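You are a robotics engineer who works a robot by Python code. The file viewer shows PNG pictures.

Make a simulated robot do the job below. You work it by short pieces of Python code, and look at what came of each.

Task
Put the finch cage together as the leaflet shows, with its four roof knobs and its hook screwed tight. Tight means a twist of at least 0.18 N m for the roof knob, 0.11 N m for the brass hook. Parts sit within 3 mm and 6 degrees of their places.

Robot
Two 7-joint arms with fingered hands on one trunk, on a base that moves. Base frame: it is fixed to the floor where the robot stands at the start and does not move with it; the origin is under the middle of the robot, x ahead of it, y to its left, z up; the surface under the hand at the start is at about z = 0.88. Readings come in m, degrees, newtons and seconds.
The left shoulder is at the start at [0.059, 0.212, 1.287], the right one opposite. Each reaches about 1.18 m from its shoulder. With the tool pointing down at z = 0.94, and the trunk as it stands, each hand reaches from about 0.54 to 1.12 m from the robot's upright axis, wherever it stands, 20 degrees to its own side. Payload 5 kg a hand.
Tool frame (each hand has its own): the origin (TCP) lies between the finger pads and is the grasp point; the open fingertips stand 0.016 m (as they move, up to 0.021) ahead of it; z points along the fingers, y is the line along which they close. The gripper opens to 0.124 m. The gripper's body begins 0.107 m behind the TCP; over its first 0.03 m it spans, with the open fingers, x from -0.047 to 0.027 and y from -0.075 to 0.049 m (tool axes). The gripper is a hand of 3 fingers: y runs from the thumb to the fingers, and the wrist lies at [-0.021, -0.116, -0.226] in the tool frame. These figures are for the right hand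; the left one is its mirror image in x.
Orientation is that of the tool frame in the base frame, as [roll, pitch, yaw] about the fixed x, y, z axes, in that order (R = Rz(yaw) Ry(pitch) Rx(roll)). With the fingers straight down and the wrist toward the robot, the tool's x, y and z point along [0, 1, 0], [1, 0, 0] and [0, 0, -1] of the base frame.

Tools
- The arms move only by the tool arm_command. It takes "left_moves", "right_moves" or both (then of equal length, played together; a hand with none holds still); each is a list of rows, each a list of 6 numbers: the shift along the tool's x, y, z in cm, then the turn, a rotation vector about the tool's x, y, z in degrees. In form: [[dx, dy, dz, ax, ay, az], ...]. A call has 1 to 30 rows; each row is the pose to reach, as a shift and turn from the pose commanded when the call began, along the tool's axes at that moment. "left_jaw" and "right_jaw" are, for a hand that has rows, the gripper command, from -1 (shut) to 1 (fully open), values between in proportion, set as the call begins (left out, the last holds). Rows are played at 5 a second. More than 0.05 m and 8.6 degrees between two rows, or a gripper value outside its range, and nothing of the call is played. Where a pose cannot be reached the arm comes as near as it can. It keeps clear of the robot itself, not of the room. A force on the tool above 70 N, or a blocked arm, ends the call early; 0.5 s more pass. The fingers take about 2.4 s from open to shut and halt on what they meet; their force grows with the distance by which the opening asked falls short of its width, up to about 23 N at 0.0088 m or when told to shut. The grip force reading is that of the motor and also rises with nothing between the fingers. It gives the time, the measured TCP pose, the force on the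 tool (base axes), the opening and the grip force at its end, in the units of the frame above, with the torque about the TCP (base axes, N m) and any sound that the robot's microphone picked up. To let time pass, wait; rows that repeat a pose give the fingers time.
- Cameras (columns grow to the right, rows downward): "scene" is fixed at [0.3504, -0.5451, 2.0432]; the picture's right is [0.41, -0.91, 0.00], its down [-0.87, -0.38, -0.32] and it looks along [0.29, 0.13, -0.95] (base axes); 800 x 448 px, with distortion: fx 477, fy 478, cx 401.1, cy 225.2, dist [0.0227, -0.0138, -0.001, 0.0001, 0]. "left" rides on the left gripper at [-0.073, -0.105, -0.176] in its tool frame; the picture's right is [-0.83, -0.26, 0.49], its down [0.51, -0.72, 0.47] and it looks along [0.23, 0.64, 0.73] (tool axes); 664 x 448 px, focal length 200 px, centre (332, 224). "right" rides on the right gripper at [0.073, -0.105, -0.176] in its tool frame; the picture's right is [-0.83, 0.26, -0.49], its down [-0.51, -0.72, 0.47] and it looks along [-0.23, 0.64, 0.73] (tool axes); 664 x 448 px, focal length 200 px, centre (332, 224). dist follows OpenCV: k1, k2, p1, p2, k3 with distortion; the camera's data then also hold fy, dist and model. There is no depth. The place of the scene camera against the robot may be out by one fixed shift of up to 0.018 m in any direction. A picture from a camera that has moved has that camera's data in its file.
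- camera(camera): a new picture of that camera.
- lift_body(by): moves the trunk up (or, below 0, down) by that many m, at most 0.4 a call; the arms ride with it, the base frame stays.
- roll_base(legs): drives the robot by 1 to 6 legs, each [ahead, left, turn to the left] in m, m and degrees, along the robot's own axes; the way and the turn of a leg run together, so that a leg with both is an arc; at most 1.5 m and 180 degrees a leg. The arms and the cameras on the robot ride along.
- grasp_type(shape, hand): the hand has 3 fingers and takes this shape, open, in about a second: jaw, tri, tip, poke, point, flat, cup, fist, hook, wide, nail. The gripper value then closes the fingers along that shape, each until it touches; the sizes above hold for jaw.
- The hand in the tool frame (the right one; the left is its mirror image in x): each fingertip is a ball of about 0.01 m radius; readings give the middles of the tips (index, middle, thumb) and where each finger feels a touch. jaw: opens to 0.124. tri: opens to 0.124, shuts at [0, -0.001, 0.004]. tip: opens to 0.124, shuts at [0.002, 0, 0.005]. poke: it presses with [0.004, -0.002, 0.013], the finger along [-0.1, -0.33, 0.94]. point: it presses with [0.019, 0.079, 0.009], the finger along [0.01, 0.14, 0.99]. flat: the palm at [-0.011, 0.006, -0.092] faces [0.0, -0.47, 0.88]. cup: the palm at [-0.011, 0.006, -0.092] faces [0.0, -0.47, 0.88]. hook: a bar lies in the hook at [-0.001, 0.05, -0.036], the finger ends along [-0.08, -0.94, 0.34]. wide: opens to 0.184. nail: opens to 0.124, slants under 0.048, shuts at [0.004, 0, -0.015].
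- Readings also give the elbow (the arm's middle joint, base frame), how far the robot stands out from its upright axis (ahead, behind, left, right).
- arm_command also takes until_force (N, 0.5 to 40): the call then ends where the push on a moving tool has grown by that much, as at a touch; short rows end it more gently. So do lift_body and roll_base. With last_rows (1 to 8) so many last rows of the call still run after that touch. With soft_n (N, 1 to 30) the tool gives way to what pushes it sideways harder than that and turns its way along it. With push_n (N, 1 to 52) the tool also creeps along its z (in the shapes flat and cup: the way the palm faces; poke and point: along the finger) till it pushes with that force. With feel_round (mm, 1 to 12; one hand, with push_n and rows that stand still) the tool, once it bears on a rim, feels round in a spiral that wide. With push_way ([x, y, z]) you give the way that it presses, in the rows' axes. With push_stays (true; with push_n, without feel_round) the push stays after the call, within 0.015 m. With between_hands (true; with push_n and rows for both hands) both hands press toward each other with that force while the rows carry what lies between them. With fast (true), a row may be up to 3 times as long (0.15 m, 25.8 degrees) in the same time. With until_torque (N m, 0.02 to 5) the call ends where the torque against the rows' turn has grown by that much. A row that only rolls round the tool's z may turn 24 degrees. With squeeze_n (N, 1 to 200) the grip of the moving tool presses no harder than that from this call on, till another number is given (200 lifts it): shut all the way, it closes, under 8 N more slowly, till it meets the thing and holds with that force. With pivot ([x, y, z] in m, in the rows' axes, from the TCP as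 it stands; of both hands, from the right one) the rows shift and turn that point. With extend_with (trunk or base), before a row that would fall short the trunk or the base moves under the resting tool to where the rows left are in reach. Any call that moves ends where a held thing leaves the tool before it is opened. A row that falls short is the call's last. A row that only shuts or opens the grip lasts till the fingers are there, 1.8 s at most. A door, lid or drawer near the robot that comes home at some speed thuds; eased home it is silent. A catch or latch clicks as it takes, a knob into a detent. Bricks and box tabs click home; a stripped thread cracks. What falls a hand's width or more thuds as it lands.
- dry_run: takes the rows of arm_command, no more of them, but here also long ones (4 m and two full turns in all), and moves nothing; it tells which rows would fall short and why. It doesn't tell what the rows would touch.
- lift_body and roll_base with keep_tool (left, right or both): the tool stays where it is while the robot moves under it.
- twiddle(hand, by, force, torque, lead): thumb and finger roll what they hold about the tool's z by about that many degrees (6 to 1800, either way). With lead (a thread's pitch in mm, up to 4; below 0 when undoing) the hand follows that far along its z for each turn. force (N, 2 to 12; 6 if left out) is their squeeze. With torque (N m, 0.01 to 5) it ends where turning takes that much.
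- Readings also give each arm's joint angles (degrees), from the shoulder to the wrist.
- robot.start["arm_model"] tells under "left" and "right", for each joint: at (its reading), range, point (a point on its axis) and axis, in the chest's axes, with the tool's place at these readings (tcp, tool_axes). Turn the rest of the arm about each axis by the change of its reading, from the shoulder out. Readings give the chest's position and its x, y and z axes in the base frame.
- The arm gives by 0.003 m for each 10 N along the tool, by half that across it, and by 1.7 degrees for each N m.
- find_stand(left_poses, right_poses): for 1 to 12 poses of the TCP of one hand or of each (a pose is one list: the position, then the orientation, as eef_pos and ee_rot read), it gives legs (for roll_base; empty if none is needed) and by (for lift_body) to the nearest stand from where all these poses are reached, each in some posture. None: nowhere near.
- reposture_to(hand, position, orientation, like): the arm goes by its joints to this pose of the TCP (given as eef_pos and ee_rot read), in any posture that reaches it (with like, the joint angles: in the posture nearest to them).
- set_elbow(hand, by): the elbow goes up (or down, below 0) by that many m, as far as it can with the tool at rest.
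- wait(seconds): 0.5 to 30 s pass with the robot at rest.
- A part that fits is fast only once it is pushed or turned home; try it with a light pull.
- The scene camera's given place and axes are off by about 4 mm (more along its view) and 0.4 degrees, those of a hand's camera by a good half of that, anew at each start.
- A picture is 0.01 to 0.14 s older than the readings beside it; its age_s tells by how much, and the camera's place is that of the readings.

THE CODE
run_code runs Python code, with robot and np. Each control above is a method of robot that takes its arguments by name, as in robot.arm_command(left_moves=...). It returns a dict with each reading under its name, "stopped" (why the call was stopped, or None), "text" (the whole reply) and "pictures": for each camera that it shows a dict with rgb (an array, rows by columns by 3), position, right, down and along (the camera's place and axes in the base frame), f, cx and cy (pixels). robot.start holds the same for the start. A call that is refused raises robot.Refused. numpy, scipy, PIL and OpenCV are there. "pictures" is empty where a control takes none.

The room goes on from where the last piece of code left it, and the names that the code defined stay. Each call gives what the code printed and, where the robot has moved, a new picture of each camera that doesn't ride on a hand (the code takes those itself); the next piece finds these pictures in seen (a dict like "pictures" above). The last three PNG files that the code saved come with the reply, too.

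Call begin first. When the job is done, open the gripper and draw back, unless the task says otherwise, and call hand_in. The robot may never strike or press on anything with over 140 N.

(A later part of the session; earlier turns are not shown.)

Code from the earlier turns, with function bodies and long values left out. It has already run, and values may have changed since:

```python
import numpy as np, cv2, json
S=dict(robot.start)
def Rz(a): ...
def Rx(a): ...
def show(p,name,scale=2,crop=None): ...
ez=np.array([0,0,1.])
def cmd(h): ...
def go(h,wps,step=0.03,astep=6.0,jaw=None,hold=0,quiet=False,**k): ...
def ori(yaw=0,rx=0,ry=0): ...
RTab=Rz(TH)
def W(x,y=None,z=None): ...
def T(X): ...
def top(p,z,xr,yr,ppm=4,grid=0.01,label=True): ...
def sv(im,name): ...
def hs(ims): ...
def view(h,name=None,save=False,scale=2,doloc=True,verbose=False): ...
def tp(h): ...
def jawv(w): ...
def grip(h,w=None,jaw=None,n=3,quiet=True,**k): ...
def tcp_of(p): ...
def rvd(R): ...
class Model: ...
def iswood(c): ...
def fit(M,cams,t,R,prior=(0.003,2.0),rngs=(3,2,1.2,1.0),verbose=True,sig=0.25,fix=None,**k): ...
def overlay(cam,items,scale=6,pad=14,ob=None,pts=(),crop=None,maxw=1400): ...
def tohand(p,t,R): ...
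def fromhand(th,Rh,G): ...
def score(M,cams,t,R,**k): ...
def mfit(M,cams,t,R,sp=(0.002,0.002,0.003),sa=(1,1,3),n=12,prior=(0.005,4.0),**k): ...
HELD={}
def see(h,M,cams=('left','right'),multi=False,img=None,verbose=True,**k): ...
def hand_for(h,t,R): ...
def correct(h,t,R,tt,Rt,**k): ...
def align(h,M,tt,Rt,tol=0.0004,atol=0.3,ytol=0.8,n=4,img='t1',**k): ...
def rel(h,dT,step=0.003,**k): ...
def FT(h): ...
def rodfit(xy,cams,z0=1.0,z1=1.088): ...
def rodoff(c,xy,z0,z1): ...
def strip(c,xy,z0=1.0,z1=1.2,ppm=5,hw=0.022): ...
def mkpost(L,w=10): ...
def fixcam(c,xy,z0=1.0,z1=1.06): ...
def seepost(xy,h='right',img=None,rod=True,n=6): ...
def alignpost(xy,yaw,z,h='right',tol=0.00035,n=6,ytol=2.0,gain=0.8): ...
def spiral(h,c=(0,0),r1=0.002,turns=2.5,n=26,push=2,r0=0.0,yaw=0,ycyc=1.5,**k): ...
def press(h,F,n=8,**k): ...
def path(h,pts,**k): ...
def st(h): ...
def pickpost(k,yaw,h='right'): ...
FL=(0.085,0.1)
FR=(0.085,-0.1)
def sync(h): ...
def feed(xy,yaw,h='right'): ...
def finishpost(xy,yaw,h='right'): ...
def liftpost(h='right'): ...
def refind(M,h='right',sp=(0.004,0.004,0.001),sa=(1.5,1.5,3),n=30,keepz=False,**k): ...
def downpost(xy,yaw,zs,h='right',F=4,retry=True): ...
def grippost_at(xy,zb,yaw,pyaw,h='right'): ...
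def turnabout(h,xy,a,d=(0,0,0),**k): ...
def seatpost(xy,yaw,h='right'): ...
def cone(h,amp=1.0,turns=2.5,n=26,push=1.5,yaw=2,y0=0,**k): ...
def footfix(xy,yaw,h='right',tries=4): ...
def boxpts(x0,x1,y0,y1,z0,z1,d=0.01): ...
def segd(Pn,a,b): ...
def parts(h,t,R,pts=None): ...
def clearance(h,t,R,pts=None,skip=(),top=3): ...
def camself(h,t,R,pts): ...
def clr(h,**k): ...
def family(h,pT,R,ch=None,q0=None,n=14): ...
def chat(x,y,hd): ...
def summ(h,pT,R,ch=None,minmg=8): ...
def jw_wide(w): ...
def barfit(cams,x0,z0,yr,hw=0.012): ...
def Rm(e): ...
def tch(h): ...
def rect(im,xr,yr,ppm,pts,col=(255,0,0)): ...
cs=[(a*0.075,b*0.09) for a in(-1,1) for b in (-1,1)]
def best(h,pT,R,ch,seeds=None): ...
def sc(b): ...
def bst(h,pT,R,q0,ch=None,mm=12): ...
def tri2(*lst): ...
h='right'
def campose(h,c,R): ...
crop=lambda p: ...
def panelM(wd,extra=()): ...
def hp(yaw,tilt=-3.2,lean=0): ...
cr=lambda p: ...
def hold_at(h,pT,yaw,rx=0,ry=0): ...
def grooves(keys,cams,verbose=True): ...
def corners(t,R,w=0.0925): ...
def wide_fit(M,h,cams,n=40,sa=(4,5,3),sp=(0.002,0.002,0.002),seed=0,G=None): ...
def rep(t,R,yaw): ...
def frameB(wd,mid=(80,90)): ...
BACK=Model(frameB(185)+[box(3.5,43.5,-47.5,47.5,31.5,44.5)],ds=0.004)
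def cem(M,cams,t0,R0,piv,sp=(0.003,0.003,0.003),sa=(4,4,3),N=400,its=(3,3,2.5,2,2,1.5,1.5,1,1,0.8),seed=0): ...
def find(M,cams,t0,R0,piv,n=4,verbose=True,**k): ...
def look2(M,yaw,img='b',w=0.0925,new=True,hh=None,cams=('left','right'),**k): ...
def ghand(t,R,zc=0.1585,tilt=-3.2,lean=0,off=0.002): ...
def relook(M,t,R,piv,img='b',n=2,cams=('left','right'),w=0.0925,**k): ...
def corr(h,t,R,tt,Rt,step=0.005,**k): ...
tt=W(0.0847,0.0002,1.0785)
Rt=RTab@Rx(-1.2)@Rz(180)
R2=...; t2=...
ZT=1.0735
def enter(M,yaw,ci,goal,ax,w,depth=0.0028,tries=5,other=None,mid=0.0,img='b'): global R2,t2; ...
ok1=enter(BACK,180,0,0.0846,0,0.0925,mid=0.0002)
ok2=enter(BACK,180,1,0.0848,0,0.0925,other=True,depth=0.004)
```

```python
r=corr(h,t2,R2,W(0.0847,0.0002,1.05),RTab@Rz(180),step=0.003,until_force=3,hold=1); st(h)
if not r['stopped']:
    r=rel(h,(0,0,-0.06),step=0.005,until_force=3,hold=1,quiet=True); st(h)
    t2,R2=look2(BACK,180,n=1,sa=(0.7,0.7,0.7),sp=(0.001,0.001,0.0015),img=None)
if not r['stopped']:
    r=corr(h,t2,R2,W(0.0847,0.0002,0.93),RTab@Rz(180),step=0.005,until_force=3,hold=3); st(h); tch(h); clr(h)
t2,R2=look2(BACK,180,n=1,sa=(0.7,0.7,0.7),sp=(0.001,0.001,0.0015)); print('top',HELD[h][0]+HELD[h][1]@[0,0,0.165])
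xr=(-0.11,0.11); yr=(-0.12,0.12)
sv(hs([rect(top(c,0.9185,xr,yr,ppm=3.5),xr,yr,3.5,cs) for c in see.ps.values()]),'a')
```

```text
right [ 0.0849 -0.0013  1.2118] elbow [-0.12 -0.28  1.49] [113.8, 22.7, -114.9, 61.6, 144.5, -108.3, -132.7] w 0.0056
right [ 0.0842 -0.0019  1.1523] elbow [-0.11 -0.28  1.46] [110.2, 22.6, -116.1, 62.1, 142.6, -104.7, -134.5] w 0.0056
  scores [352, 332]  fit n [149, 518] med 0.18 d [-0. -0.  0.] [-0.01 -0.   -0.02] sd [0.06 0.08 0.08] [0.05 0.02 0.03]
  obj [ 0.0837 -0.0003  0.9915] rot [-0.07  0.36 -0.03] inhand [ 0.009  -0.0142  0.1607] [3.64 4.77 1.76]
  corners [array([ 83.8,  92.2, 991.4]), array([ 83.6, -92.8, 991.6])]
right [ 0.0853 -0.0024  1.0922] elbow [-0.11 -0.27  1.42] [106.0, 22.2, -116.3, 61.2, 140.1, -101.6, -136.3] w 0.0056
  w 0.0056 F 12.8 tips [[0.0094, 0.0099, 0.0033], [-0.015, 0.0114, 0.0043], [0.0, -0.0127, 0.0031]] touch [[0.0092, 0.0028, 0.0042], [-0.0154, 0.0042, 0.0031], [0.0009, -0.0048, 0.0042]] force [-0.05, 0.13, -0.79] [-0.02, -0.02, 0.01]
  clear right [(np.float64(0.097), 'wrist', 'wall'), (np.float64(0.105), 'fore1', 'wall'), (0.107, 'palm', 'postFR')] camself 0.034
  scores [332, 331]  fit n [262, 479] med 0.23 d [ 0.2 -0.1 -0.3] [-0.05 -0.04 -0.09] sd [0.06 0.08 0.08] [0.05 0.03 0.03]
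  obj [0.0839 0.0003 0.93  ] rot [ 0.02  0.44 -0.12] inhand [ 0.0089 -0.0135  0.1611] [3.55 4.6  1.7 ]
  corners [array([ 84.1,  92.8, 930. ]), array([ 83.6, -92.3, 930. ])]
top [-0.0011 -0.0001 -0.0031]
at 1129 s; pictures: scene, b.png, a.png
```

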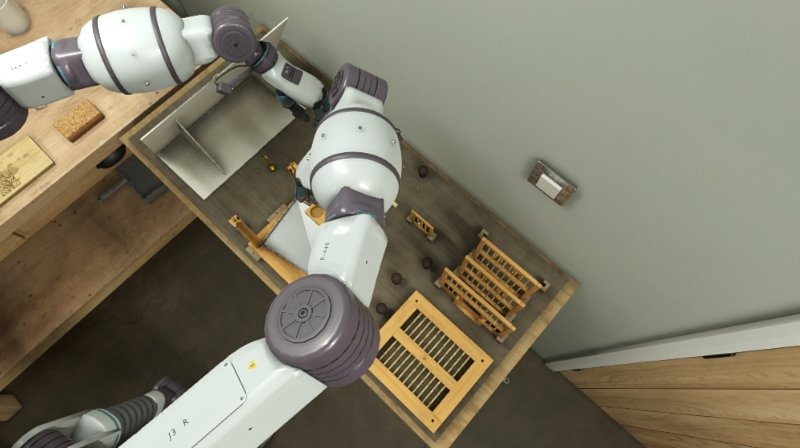

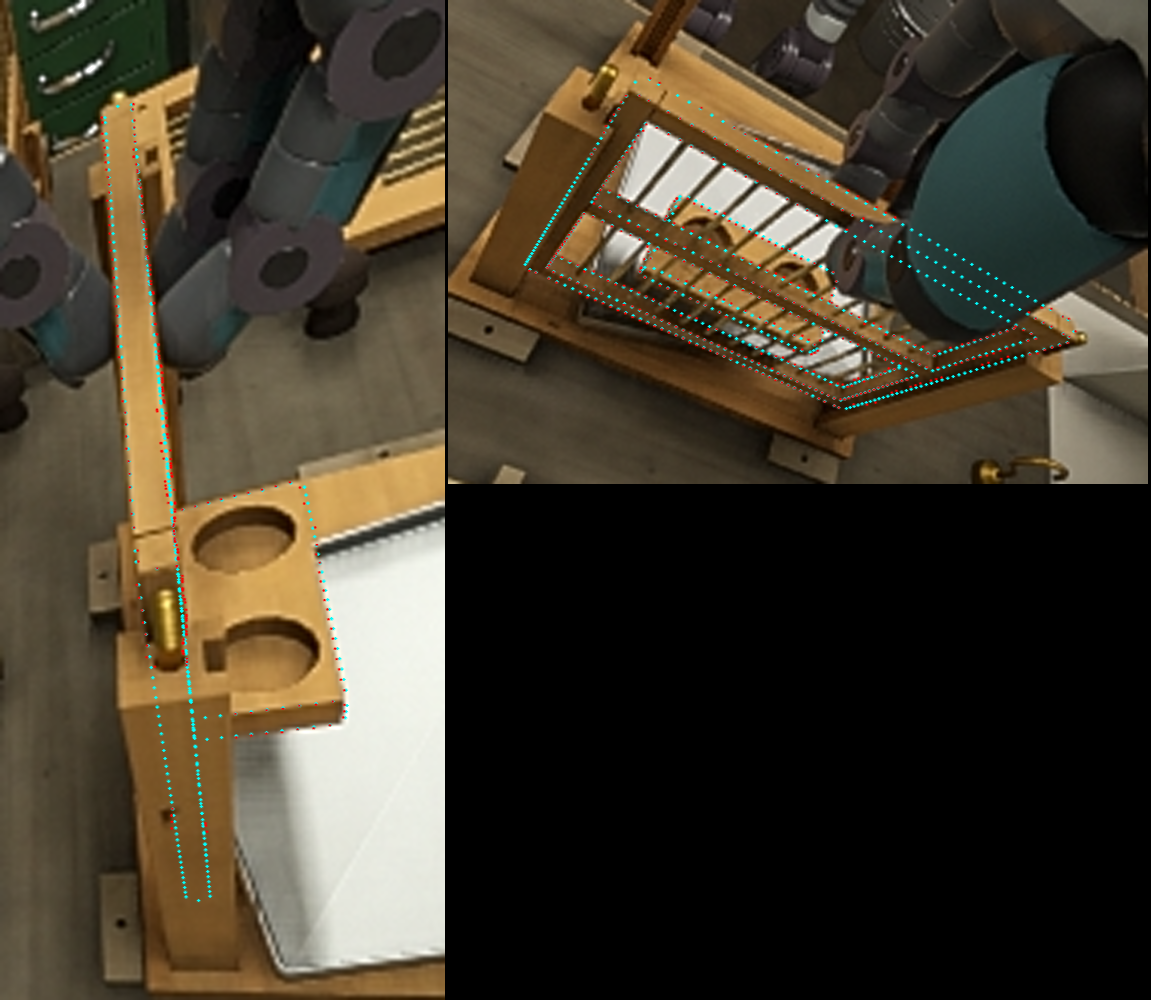

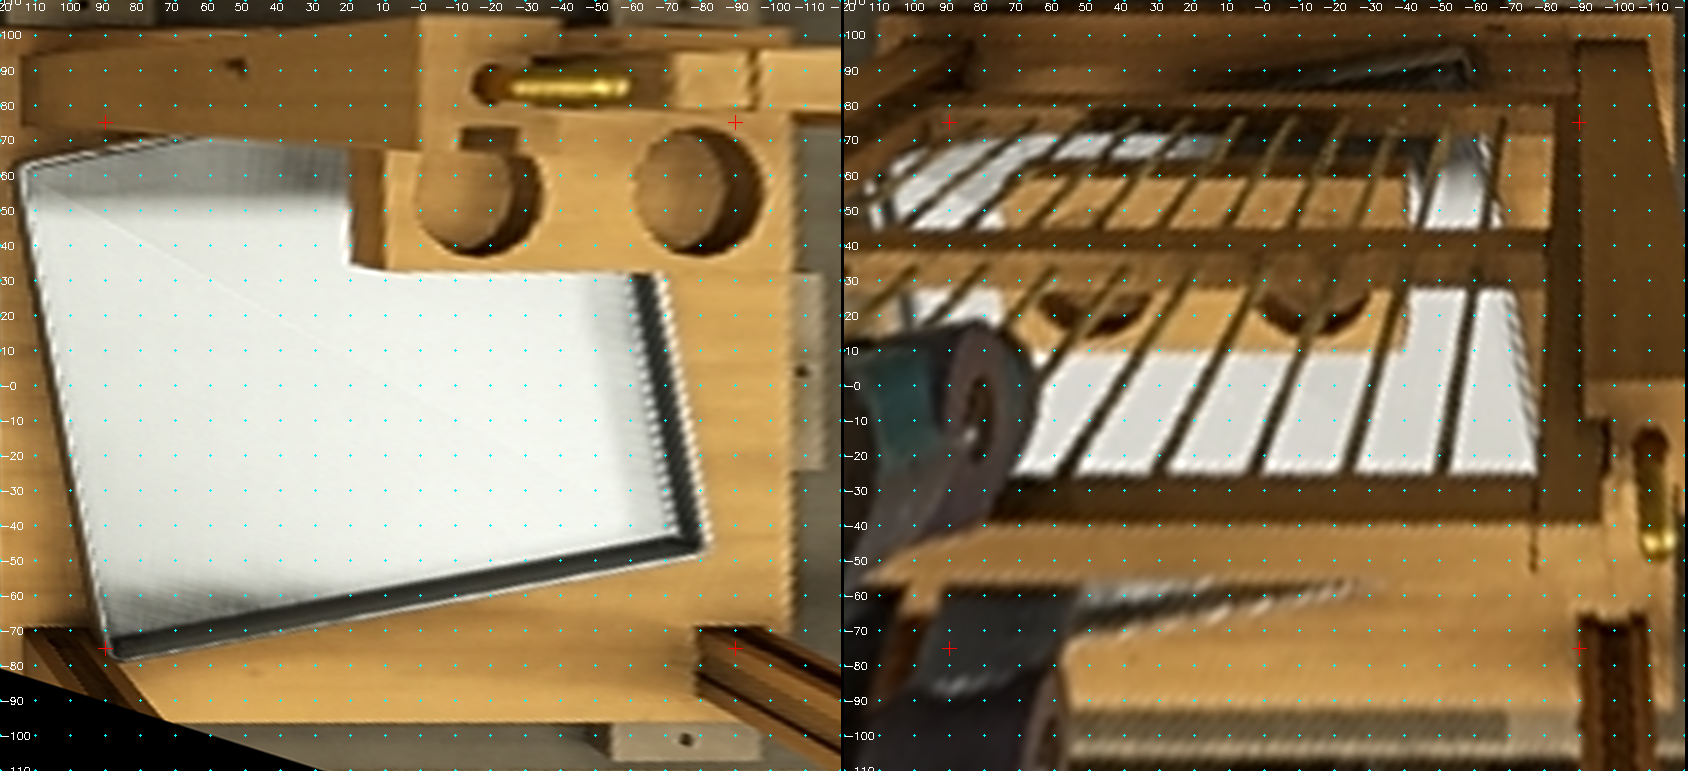

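```python
L='left'; sync(L)
r=path(L,[((0.19,0.20,1.15),ori(-60)),((0.0,0.24,1.16),ori(-50))],step=0.03,hold=0,jaw=jawv(0.022)); st(L); clr(L)
r=path(L,[((-0.13,0.15,1.15),ori(-20)),((-0.10,0.005,1.115),ori(10))],step=0.03,hold=0); st(L); clr(L)
r=path(L,[((-0.066,0.003,1.0),ori(10)),((-0.0622,0.0,0.95),ori(10))],step=0.02,hold=2); st(L); clr(L); tch(h)
p=view(L,'l',save=True); print(p.get('nloc'),T(tcp_of(p)[0]))
sv(rect(top(p,0.9185,xr,yr,ppm=4),xr,yr,4,cs),'a')
```

```text
left [-0.0014  0.2391  1.1605] elbow [-0.4   0.63  1.41] [104.2, 52.7, -96.6, 107.1, 97.2, -50.3, -7.3] w 0.0222
  clear left [(0.123, 'palm', 'leaflet'), (0.132, 'wrist', 'leaflet'), (0.166, 'cam', 'leaflet')] camself 0.086
left [-0.1024  0.0058  1.1181] elbow [-0.23  0.44  1.4 ] [102.6, 23.0, -98.7, 126.4, 53.1, -91.5, 105.7] w 0.0222
  clear left [(0.116, 'palm', 'postNL'), (0.137, 'palm', 'postNR'), (0.189, 'palm', 'postFL')] camself 0.158
left [-0.0618 -0.0013  0.9507] elbow [-0.22  0.42  1.31] [91.2, 19.8, -108.9, 115.1, 37.7, -82.3, 106.8] w 0.0222
  clear left [(0.05, 'palm', 'postNL'), (0.054, 'cam', 'postNR'), (0.061, 'palm', 'postNR')] camself 0.161
  w 0.0057 F 13.3 tips [[0.0085, 0.0098, 0.0051], [-0.0152, 0.0121, 0.0039], [0.0, -0.0127, 0.0031]] touch [[0.0086, 0.0035, 0.0038], [-0.0158, 0.0044, 0.0029], [0.0016, -0.0047, 0.0047]] force [-0.03, -0.03, -0.84] [-0.03, 0.01, 0.02]
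3 [-0.0625 -0.0001  0.9516]
at 1137 s; pictures: scene, l.png, a.png
```

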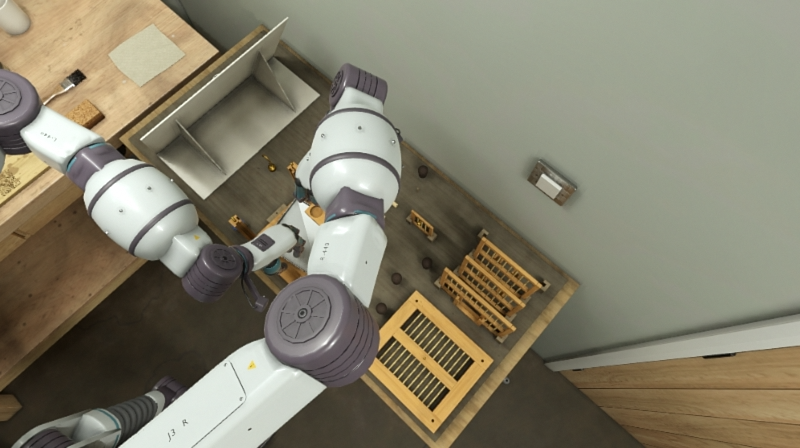

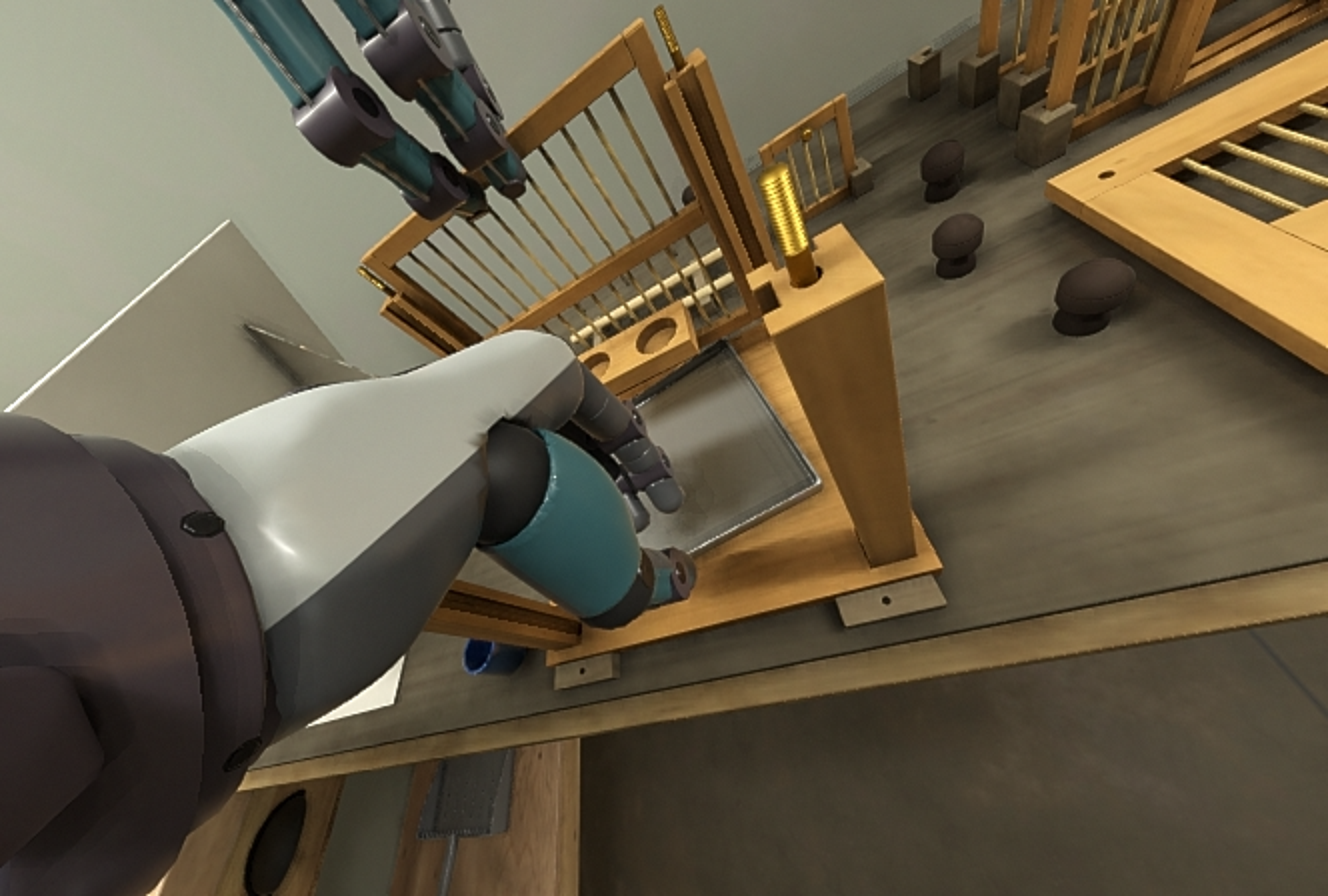

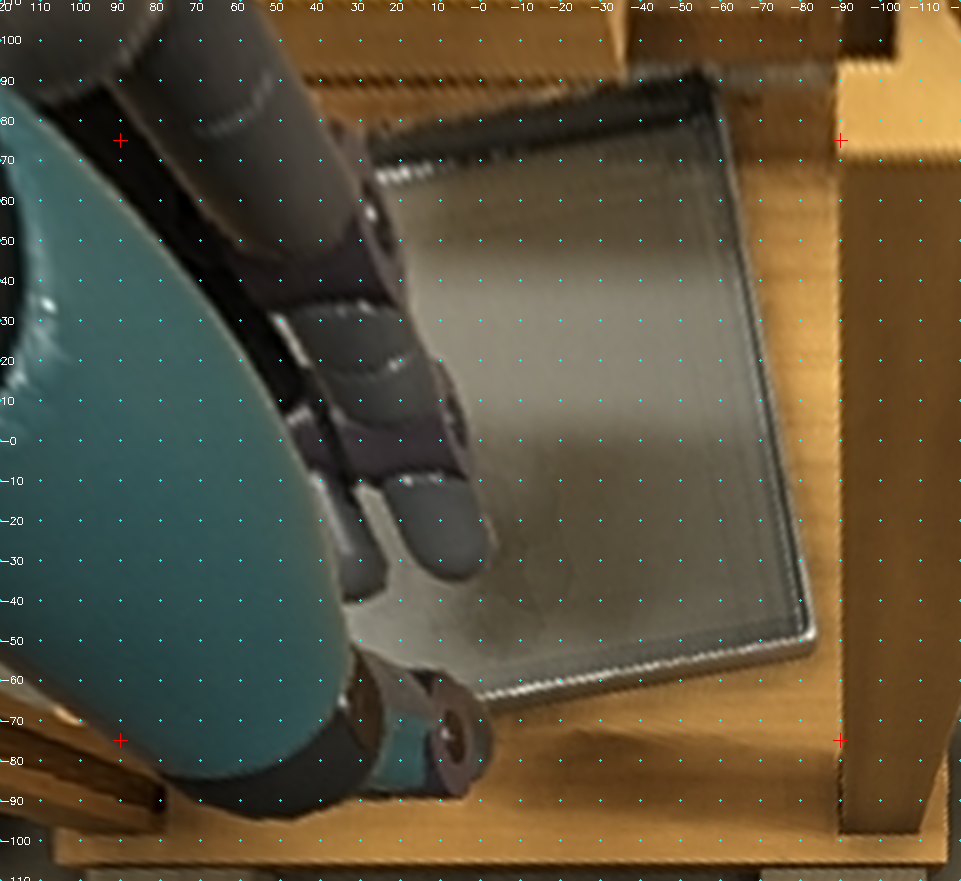

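```python
r=path(L,[((-0.0625,0.0,0.932),hp(10,-8))],step=0.006,astep=3,hold=1)
r=rel(L,(0,0,-0.014),step=0.002,until_force=2,quiet=True); st(L); sync(L)
r=rel(L,(0,0,0.0007),step=0.001,hold=1,quiet=True)
r=grip(L,jaw=-1,n=6,squeeze_n=8); tch(L); st(L)
p=view(L,'l'); sv(rect(top(p,0.9185,xr,yr,ppm=4),xr,yr,4,cs),'a')
```

```text
t=1140.2 stop=stopped in row 6 (left hand): the force on the tool changed by as much as was asked; the commanded pose now lies on the row's line, as far along as the tool got pos=[0.4909, -0.1804, 0.9261] rot=[171.9, 0.1, 81.6] F=[0.1, -0.1, 0.4] T=[-0.02, 0.02, -0.01] w=0.0222 gf=0.0
   > left_touch: [-, -, [-0.0051, -0.0261, 0.015]]
   > right_touch: [[0.0091, 0.0027, 0.0042], [-0.0162, 0.0042, 0.0039], [-0.0003, -0.0048, 0.0042]]
   > left joints allow a turn about the tool's z of: [140.0, -70.0]
   > stopped in row 6 (left hand): the force on the tool changed by as much as was asked; the commanded pose now lies on the row's line, as far along as the tool got
   err [ 1.2 -0.6  8.1] [-0.11 -0.08  0.08]
left [-0.0612 -0.0002  0.9261] elbow [-0.22  0.41  1.29] [88.9, 18.4, -112.9, 116.0, 26.0, -85.6, 112.2] w 0.0222
  w 0.0 F 4.8 tips [[-0.0088, 0.007, 0.0051], [0.0154, 0.0076, 0.0047], [0.0, -0.0088, 0.0025]] touch [[-0.0081, 0.0007, 0.0096], [0.0161, 0.0015, 0.0103], [-0.0013, -0.0025, 0.009]] force [-0.19, 0.11, 1.0] [0.01, 0.0, -0.04]
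left [-0.0627 -0.0017  0.9269] elbow [-0.22  0.41  1.28] [88.9, 18.4, -112.9, 116.0, 26.1, -85.7, 112.2] w 0.0
at 1143 s; pictures: scene, a.png
```

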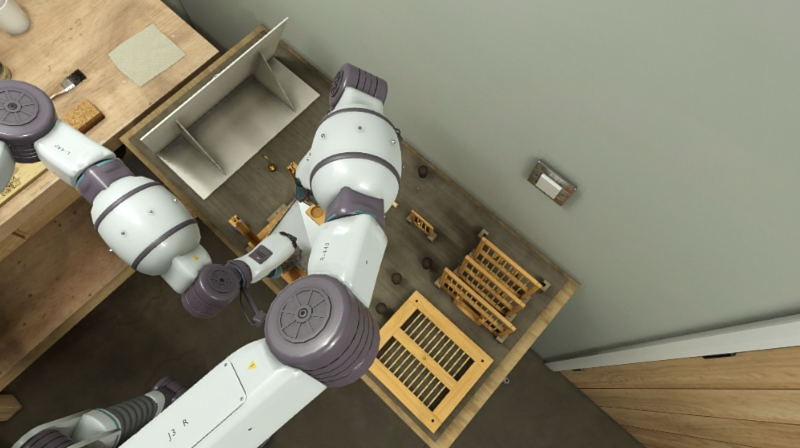

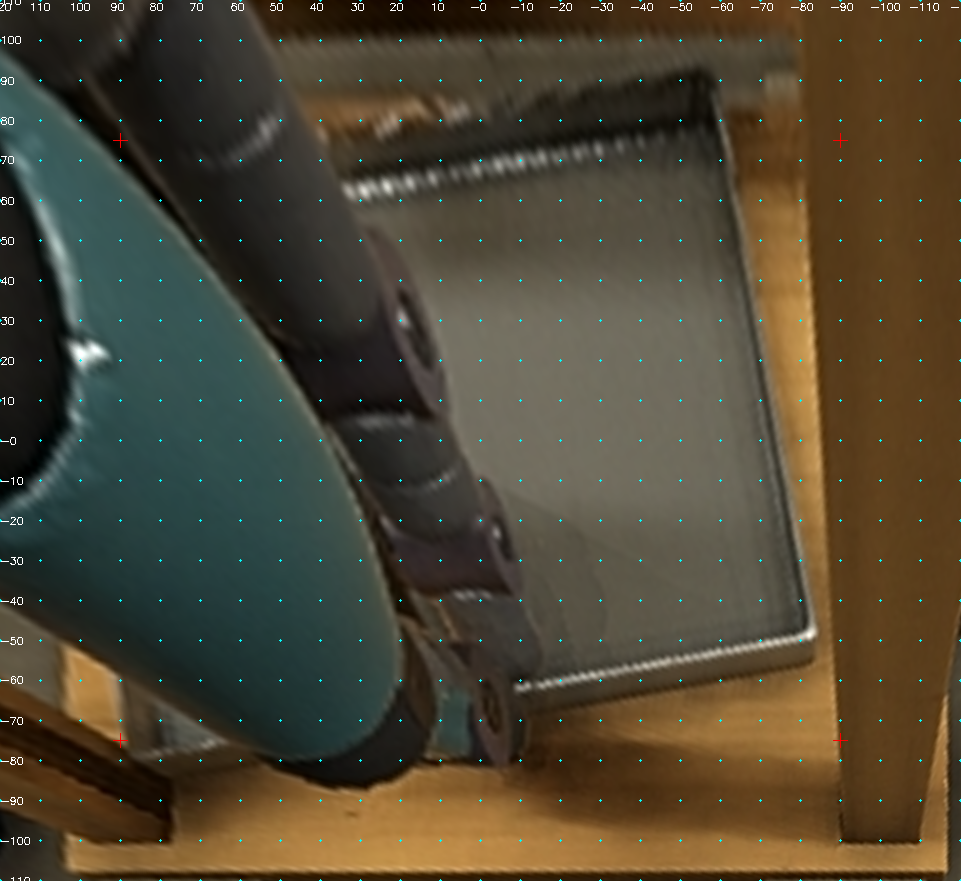

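```python
tc,Rc=cmd(L); z=T(tc)[2]; print(T(tc))
r=go(L,[(W(-0.0635,-0.004,z),Rz(-2)@Rc),(W(-0.0718,-0.0048,z),Rz(-10.1)@Rc)],step=0.002,astep=1.2,hold=3,quiet=True,until_force=4); st(L); tch(L)
p=view(L,'l'); print(p.get('nloc')); sv(hs([rect(top(c,0.9185,xr,yr,ppm=3.8),xr,yr,3.8,cs) for c in (p,view(h))]),'a')
```

```text
[-0.0612 -0.0002  0.9268]
left [-0.0725 -0.0046  0.9281] elbow [-0.23  0.43  1.3 ] [90.6, 20.4, -115.2, 118.5, 23.3, -78.1, 106.8] w 0.0
  w 0.0 F 5.3 tips [[-0.0075, 0.0078, 0.0047], [0.0167, 0.0057, 0.0035], [0.0007, -0.0071, 0.0032]] touch [[-0.0068, 0.0021, 0.0093], [0.0129, -0.0012, 0.0078], None] force [0.68, 0.06, 2.95] [0.0, -0.01, 0.02]
4
at 1146 s; pictures: scene, a.png
```

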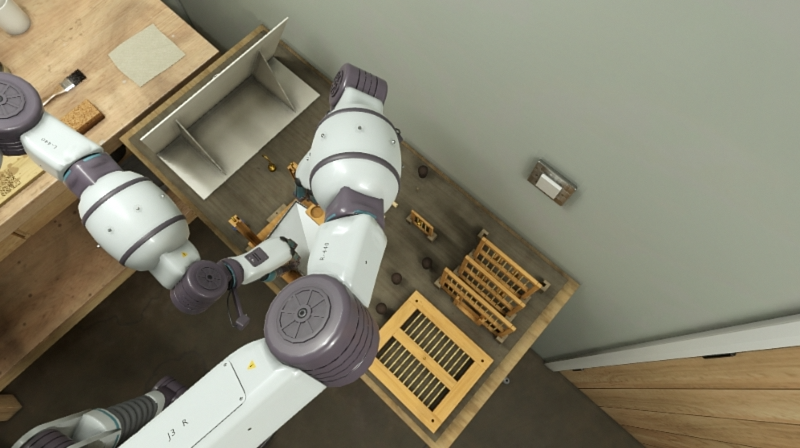

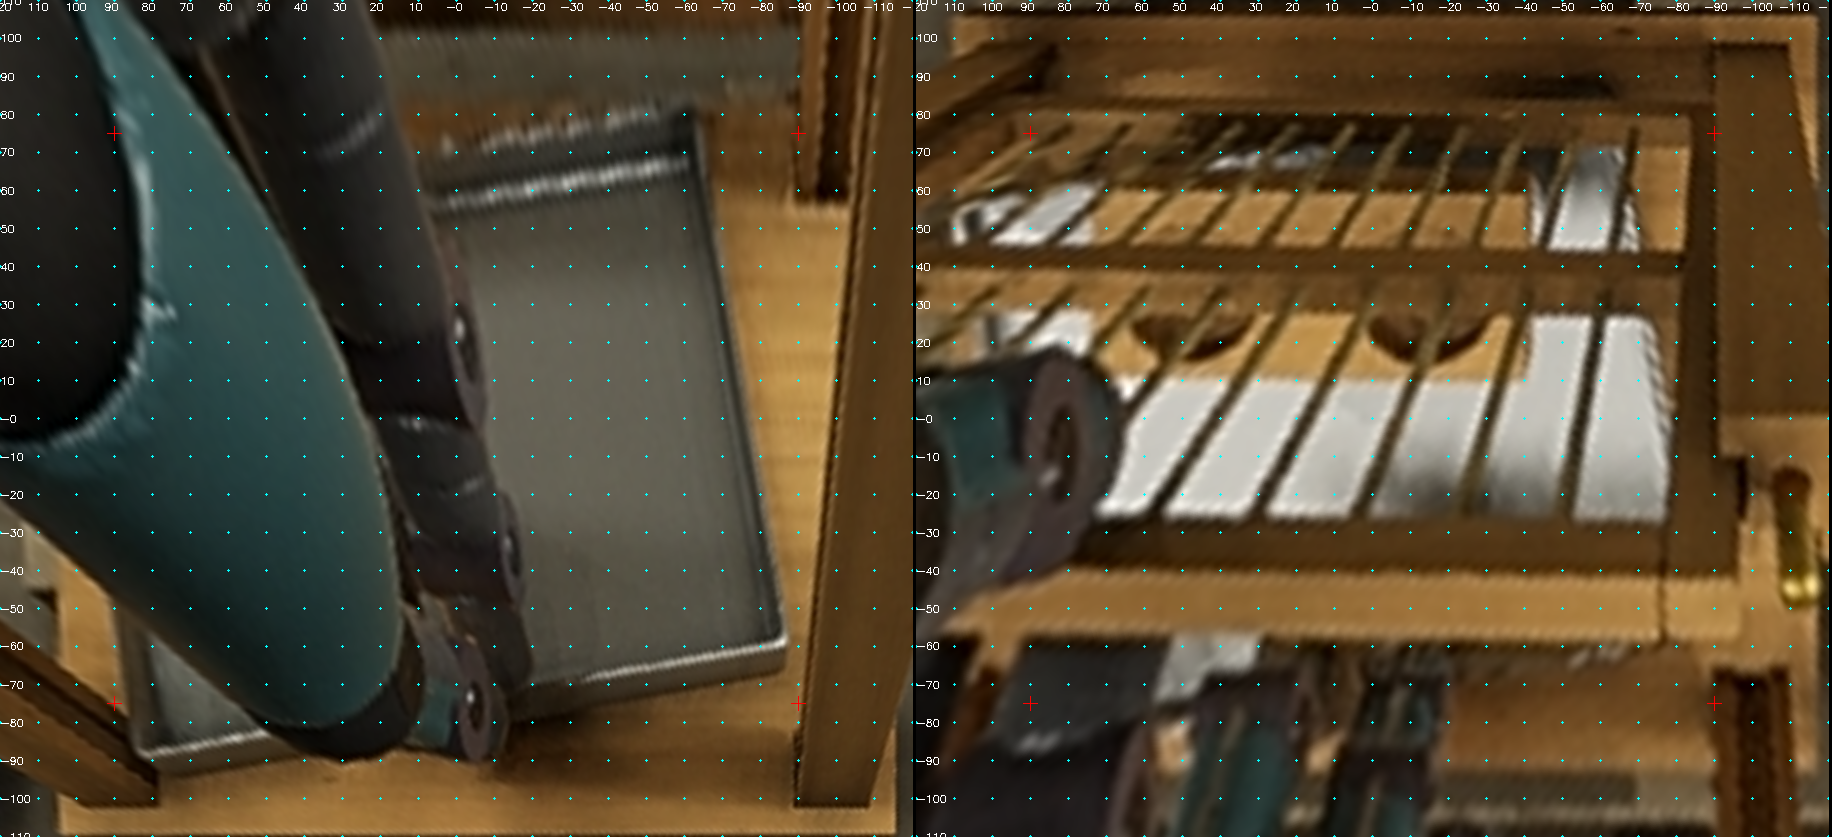

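```python
sync(L); grip(L,w=0.03,n=3); sync(L)
RL=hp(0,-5); zL=0.9275
def tview():
    p=view(L,'l'); sv(rect(top(p,0.9185,xr,yr,ppm=4),xr,yr,4,cs),'a'); print(p.get('nloc'))
r=path(L,[((-0.0765,-0.01,zL),RL),((-0.0745,-0.040,zL),RL)],step=0.004,until_force=3,hold=0); st(L); clr(L)
r=path(L,[((-0.089,-0.041,zL),RL)],step=0.002,until_force=3,hold=2); st(L); tch(L)
tview()
```

```text
left [-0.0723 -0.0397  0.9288] elbow [-0.22  0.4   1.3 ] [90.1, 16.5, -113.0, 115.4, 28.3, -78.5, 105.6] w 0.0296
  clear left [(0.023, 'palm', 'postNR'), (0.058, 'wrist', 'postNR'), (0.079, 'cam', 'postNR')] camself 0.162
left [-0.0879 -0.0416  0.9292] elbow [-0.22  0.4   1.29] [89.5, 16.6, -113.0, 117.2, 27.6, -80.2, 106.5] w 0.0301
  w 0.0301 F 0.0 tips [[-0.0074, 0.0253, 0.0052], [0.0155, 0.0247, 0.0049], [-0.0001, -0.0258, 0.0039]] touch [[-0.008, 0.0234, 0.0138], None, None] force [0.27, 0.02, 0.94] [-0.04, -0.03, -0.01]
5
at 1152 s; pictures: scene, a.png
```

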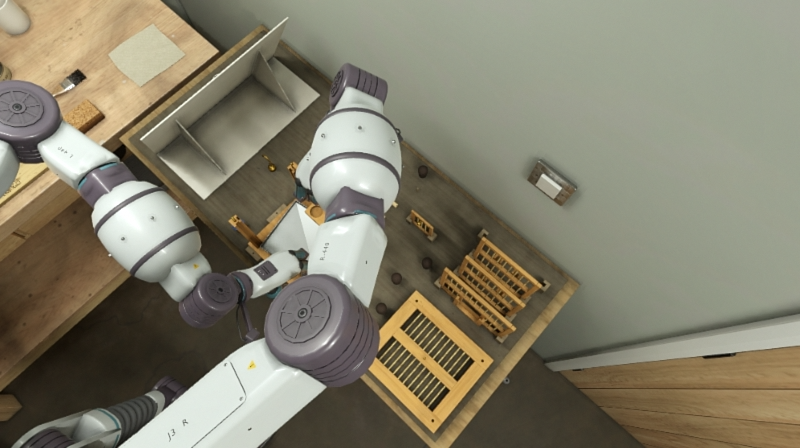

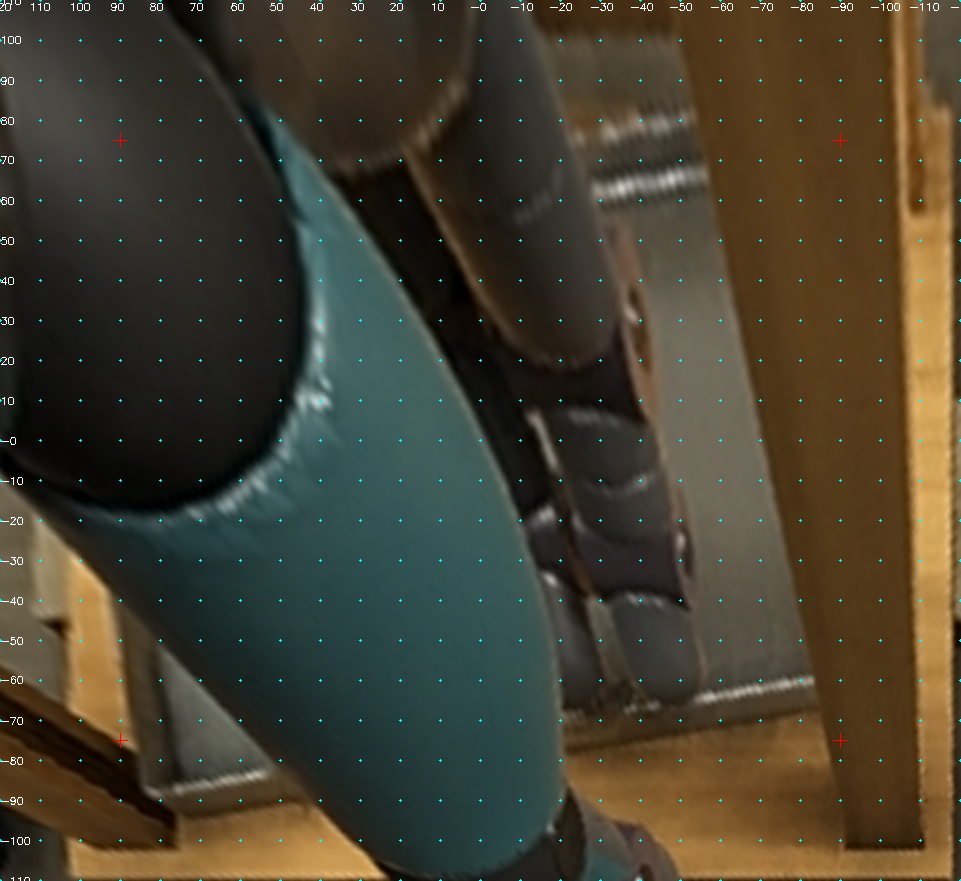

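```python
RL=hp(0,0)
r=path(L,[((-0.088,-0.041,0.932),RL),((-0.075,-0.041,0.932),RL)],step=0.004,hold=0)
r=rel(L,(0,0,-0.012),step=0.0015,until_force=1.5,quiet=True); st(L); tch(L); sync(L)
r=rel(L,(0,0,0.0006),step=0.001,hold=1,quiet=True); x0=tp(L)[0]
r=rel(L,(-0.0895-x0,0,0),step=0.002,until_force=3,hold=2,quiet=True); st(L); tch(L)
tview()
```

```text
t=1155.4 stop=stopped in row 7 (left hand): the force on the tool changed by as much as was asked; the commanded pose now lies on the row's line, as far along as the tool got pos=[0.4658, -0.2159, 0.9257] rot=[179.8, 0.2, 71.5] F=[0.5, -0.6, 1.7] T=[-0.02, -0.03, 0.01] w=0.0293 gf=0.1
   > left_touch: [[-0.0127, 0.0251, 0.0167], -, -]
   > right_touch: [[0.0086, 0.0029, 0.0039], [-0.0149, 0.0037, 0.0037], [0.0002, -0.0047, 0.0041]]
   > left joints allow a turn about the tool's z of: [70.0, -90.0]
   > stopped in row 7 (left hand): the force on the tool changed by as much as was asked; the commanded pose now lies on the row's line, as far along as the tool got
   err [ 0.9 -1.1  5.7] [-0.25 -0.13 -0.02]
left [-0.0737 -0.0418  0.9257] elbow [-0.21  0.4   1.3 ] [90.5, 16.6, -111.4, 113.7, 34.7, -76.2, 102.4] w 0.0293
  w 0.0293 F 0.1 tips [[-0.0078, 0.0234, 0.0055], [0.0157, 0.0235, 0.0053], [-0.0001, -0.0258, 0.0039]] touch [[-0.0127, 0.0251, 0.0167], None, None] force None [-0.02, -0.03, 0.01]
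left [-0.0878 -0.0407  0.9269] elbow [-0.22  0.4   1.3 ] [90.0, 17.0, -111.5, 115.6, 33.9, -77.8, 103.4] w 0.0299
  w 0.0299 F 0.0 tips [[-0.0075, 0.0247, 0.0049], [0.0157, 0.0235, 0.0053], [-0.0001, -0.0258, 0.0039]] touch [[-0.0122, 0.0221, 0.0125], None, None] force [0.51, -0.26, 0.92] [-0.03, -0.04, 0.02]
5
at 1158 s; pictures: scene, a.png
```

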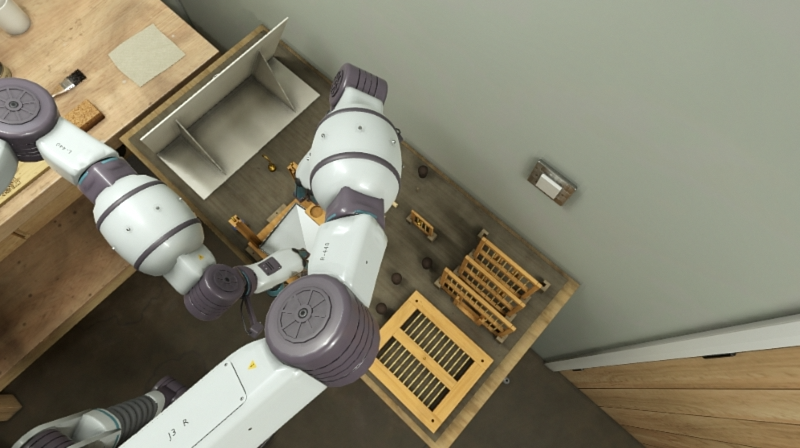

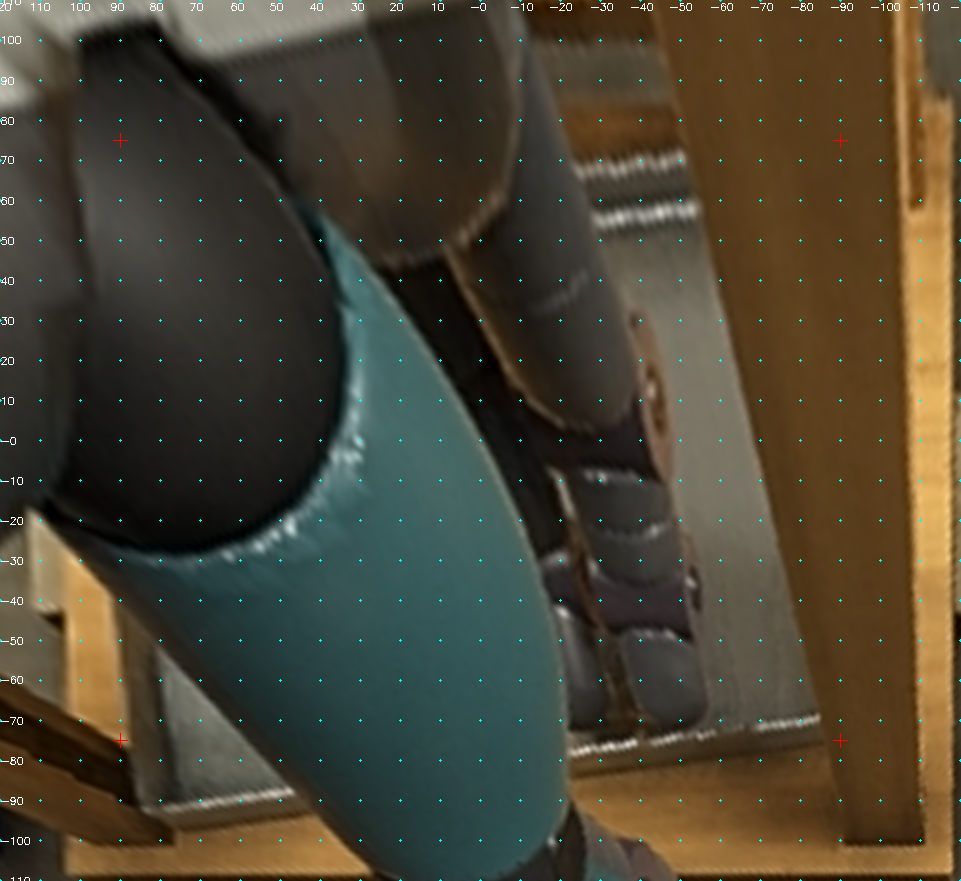

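```python
def pushL(x_from,x_to,y=0.044):
    R=hp(0,-6)
    r=path(L,[(tp(L)+[0,0,0.016],R),((x_from-0.004+0.016,y,0.943),R),((x_from-0.004+0.016,y,0.931),R)],step=0.012,astep=3,hold=0); clr(L)
    r=rel(L,(0,0,-0.008),step=0.0015,until_force=1.5,quiet=True); print(tp(L)); sync(L)
    if r['stopped']: rel(L,(0,0,0.0006),step=0.001,hold=1,quiet=True)
    r=rel(L,(x_to+0.016-tp(L)[0],0,0),step=0.002,until_force=3,hold=2,quiet=True); st(L); tch(L)
def pullL(x_from,x_to,y=-0.046):
    R=hp(0,0)
    r=path(L,[(tp(L)+[0,0,0.016],R),((x_from+0.005-0.014,y,0.943),R),((x_from+0.005-0.014,y,0.931),R)],step=0.012,astep=3,hold=0); clr(L)
    r=rel(L,(0,0,-0.008),step=0.0015,until_force=1.5,quiet=True); print(tp(L)); sync(L)
    if r['stopped']: rel(L,(0,0,0.0004),step=0.001,hold=1,quiet=True)
    r=rel(L,(x_to-0.014-tp(L)[0],0,0),step=0.002,until_force=3,hold=2,quiet=True); st(L); tch(L)
rel(L,(0.004,0,0),step=0.002,quiet=True)
pushL(-0.089,-0.066)
tview(); tch(h)
```

```text
clear left [(0.004, 'palm', 'postNL'), (0.043, 'wrist', 'postNL'), (0.078, 'fore', 'leaflet')] camself 0.162
t=1163.9 stop=stopped in row 6 (left hand): the force on the tool changed by as much as was asked; the commanded pose now lies on the row's line, as far along as the tool got pos=[0.4902, -0.1326, 0.9226] rot=[174.0, -0.1, 71.5] F=[-0.4, 0.2, 0.2] T=[0.01, 0.01, 0.0] w=0.0301 gf=0.2
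   > left_touch: [[-0.0145, 0.0245, 0.016], -, -]
   > right_touch: [[0.0082, 0.0033, 0.0043], [-0.0162, 0.004, 0.0046], [-0.0007, -0.005, 0.0036]]
   > left joints allow a turn about the tool's z of: [80.0, -90.0]
   > stopped in row 6 (left hand): the force on the tool changed by as much as was asked; the commanded pose now lies on the row's line, as far along as the tool got
   err [ 0.3  0.9 -0.4] [ 0.09 -0.03 -0.02]
[-0.077   0.045   0.9226]
t=1166.0 stop=stopped in row 5 (left hand): the force on the tool changed by as much as was asked; the commanded pose now lies on the row's line, as far along as the tool got pos=[0.4974, -0.1342, 0.9247] rot=[174.2, -0.1, 71.4] F=[0.7, 0.9, 0.2] T=[0.01, 0.0, 0.01] w=0.0303 gf=0.2
   > right_touch: [[0.008, 0.0027, 0.0033], [-0.0168, 0.0039, 0.0039], [0.0006, -0.0051, 0.0039]]
   > left joints allow a turn about the tool's z of: [80.0, -90.0]
   > stopped in row 5 (left hand): the force on the tool changed by as much as was asked; the commanded pose now lies on the row's line, as far along as the tool got
   err [-18.4   6.9   1.5] [ 0.06  0.19 -0.1 ]
left [-0.0697  0.0457  0.9247] elbow [-0.25  0.47  1.31] [91.4, 26.7, -115.2, 119.9, 24.5, -74.0, 103.5] w 0.0303
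  w 0.0303 F 0.2 tips [[-0.0078, 0.0249, 0.005], [0.0157, 0.0235, 0.0053], [0.0001, -0.0255, 0.0032]] touch None force None [0.01, 0.0, 0.01]
4
  w 0.0044 F 13.0 tips [[0.0082, 0.0096, 0.0048], [-0.0163, 0.0112, 0.0056], [0.0, -0.0127, 0.0031]] touch [[0.008, 0.0027, 0.0033], [-0.0168, 0.0039, 0.0039], [0.0006, -0.0051, 0.0039]] force None [0.02, 0.01, -0.02]
at 1166 s; pictures: scene, a.png
```

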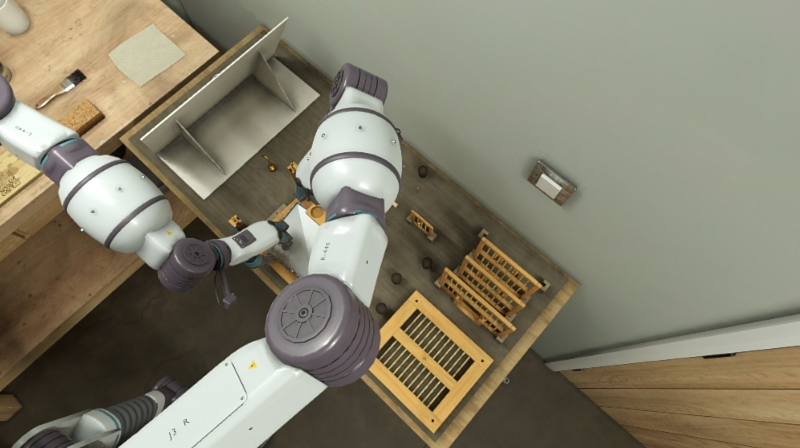

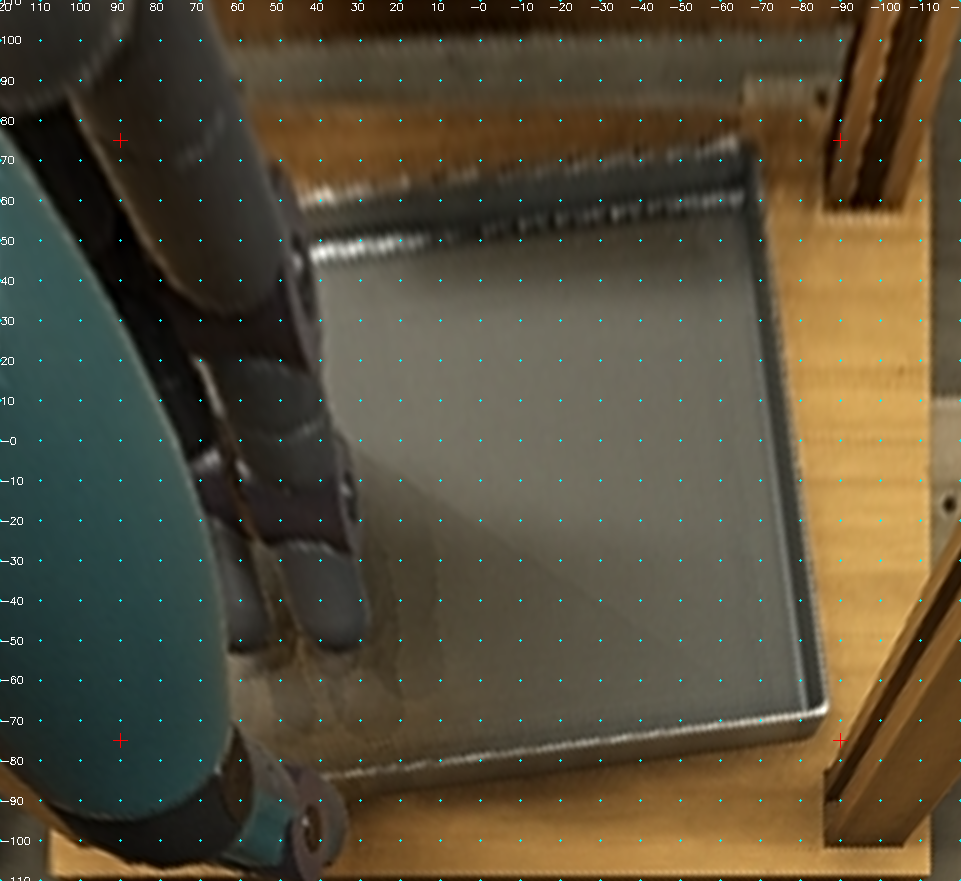

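```python
sync(L)
r=rel(L,(0.002,-0.002,0.0008),step=0.001,quiet=True)
r=rel(L,(0.016,0,0),step=0.002,until_force=3,hold=2,quiet=True); st(L); tch(L)
tview()
```

```text
t=1168.3 stop=stopped in row 4 (left hand): the force on the tool changed by as much as was asked; the commanded pose now lies on the row's line, as far along as the tool got pos=[0.5, -0.1393, 0.926] rot=[174.3, -0.1, 71.5] F=[-0.1, -0.6, 0.4] T=[-0.04, 0.03, -0.02] w=0.0303 gf=0.1
   > left_touch: [-, -, [-0.003, -0.0268, 0.0142]]
   > right_touch: [[0.0084, 0.0029, 0.004], [-0.0157, 0.0032, 0.0039], [0.0003, -0.0043, 0.004]]
   > left joints allow a turn about the tool's z of: [80.0, -90.0]
   > stopped in row 4 (left hand): the force on the tool changed by as much as was asked; the commanded pose now lies on the row's line, as far along as the tool got
   err [-13.8   2.5   0.5] [0.03 0.09 0.1 ]
left [-0.0656  0.0417  0.926 ] elbow [-0.25  0.47  1.31] [91.2, 26.4, -114.8, 119.1, 24.9, -73.6, 102.9] w 0.0303
  w 0.0303 F 0.1 tips [[-0.0078, 0.0249, 0.005], [0.0157, 0.0235, 0.0053], [0.0008, -0.026, 0.0041]] touch [None, None, [-0.003, -0.0268, 0.0142]] force None [-0.04, 0.03, -0.02]
4
at 1168 s; pictures: scene, a.png
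```

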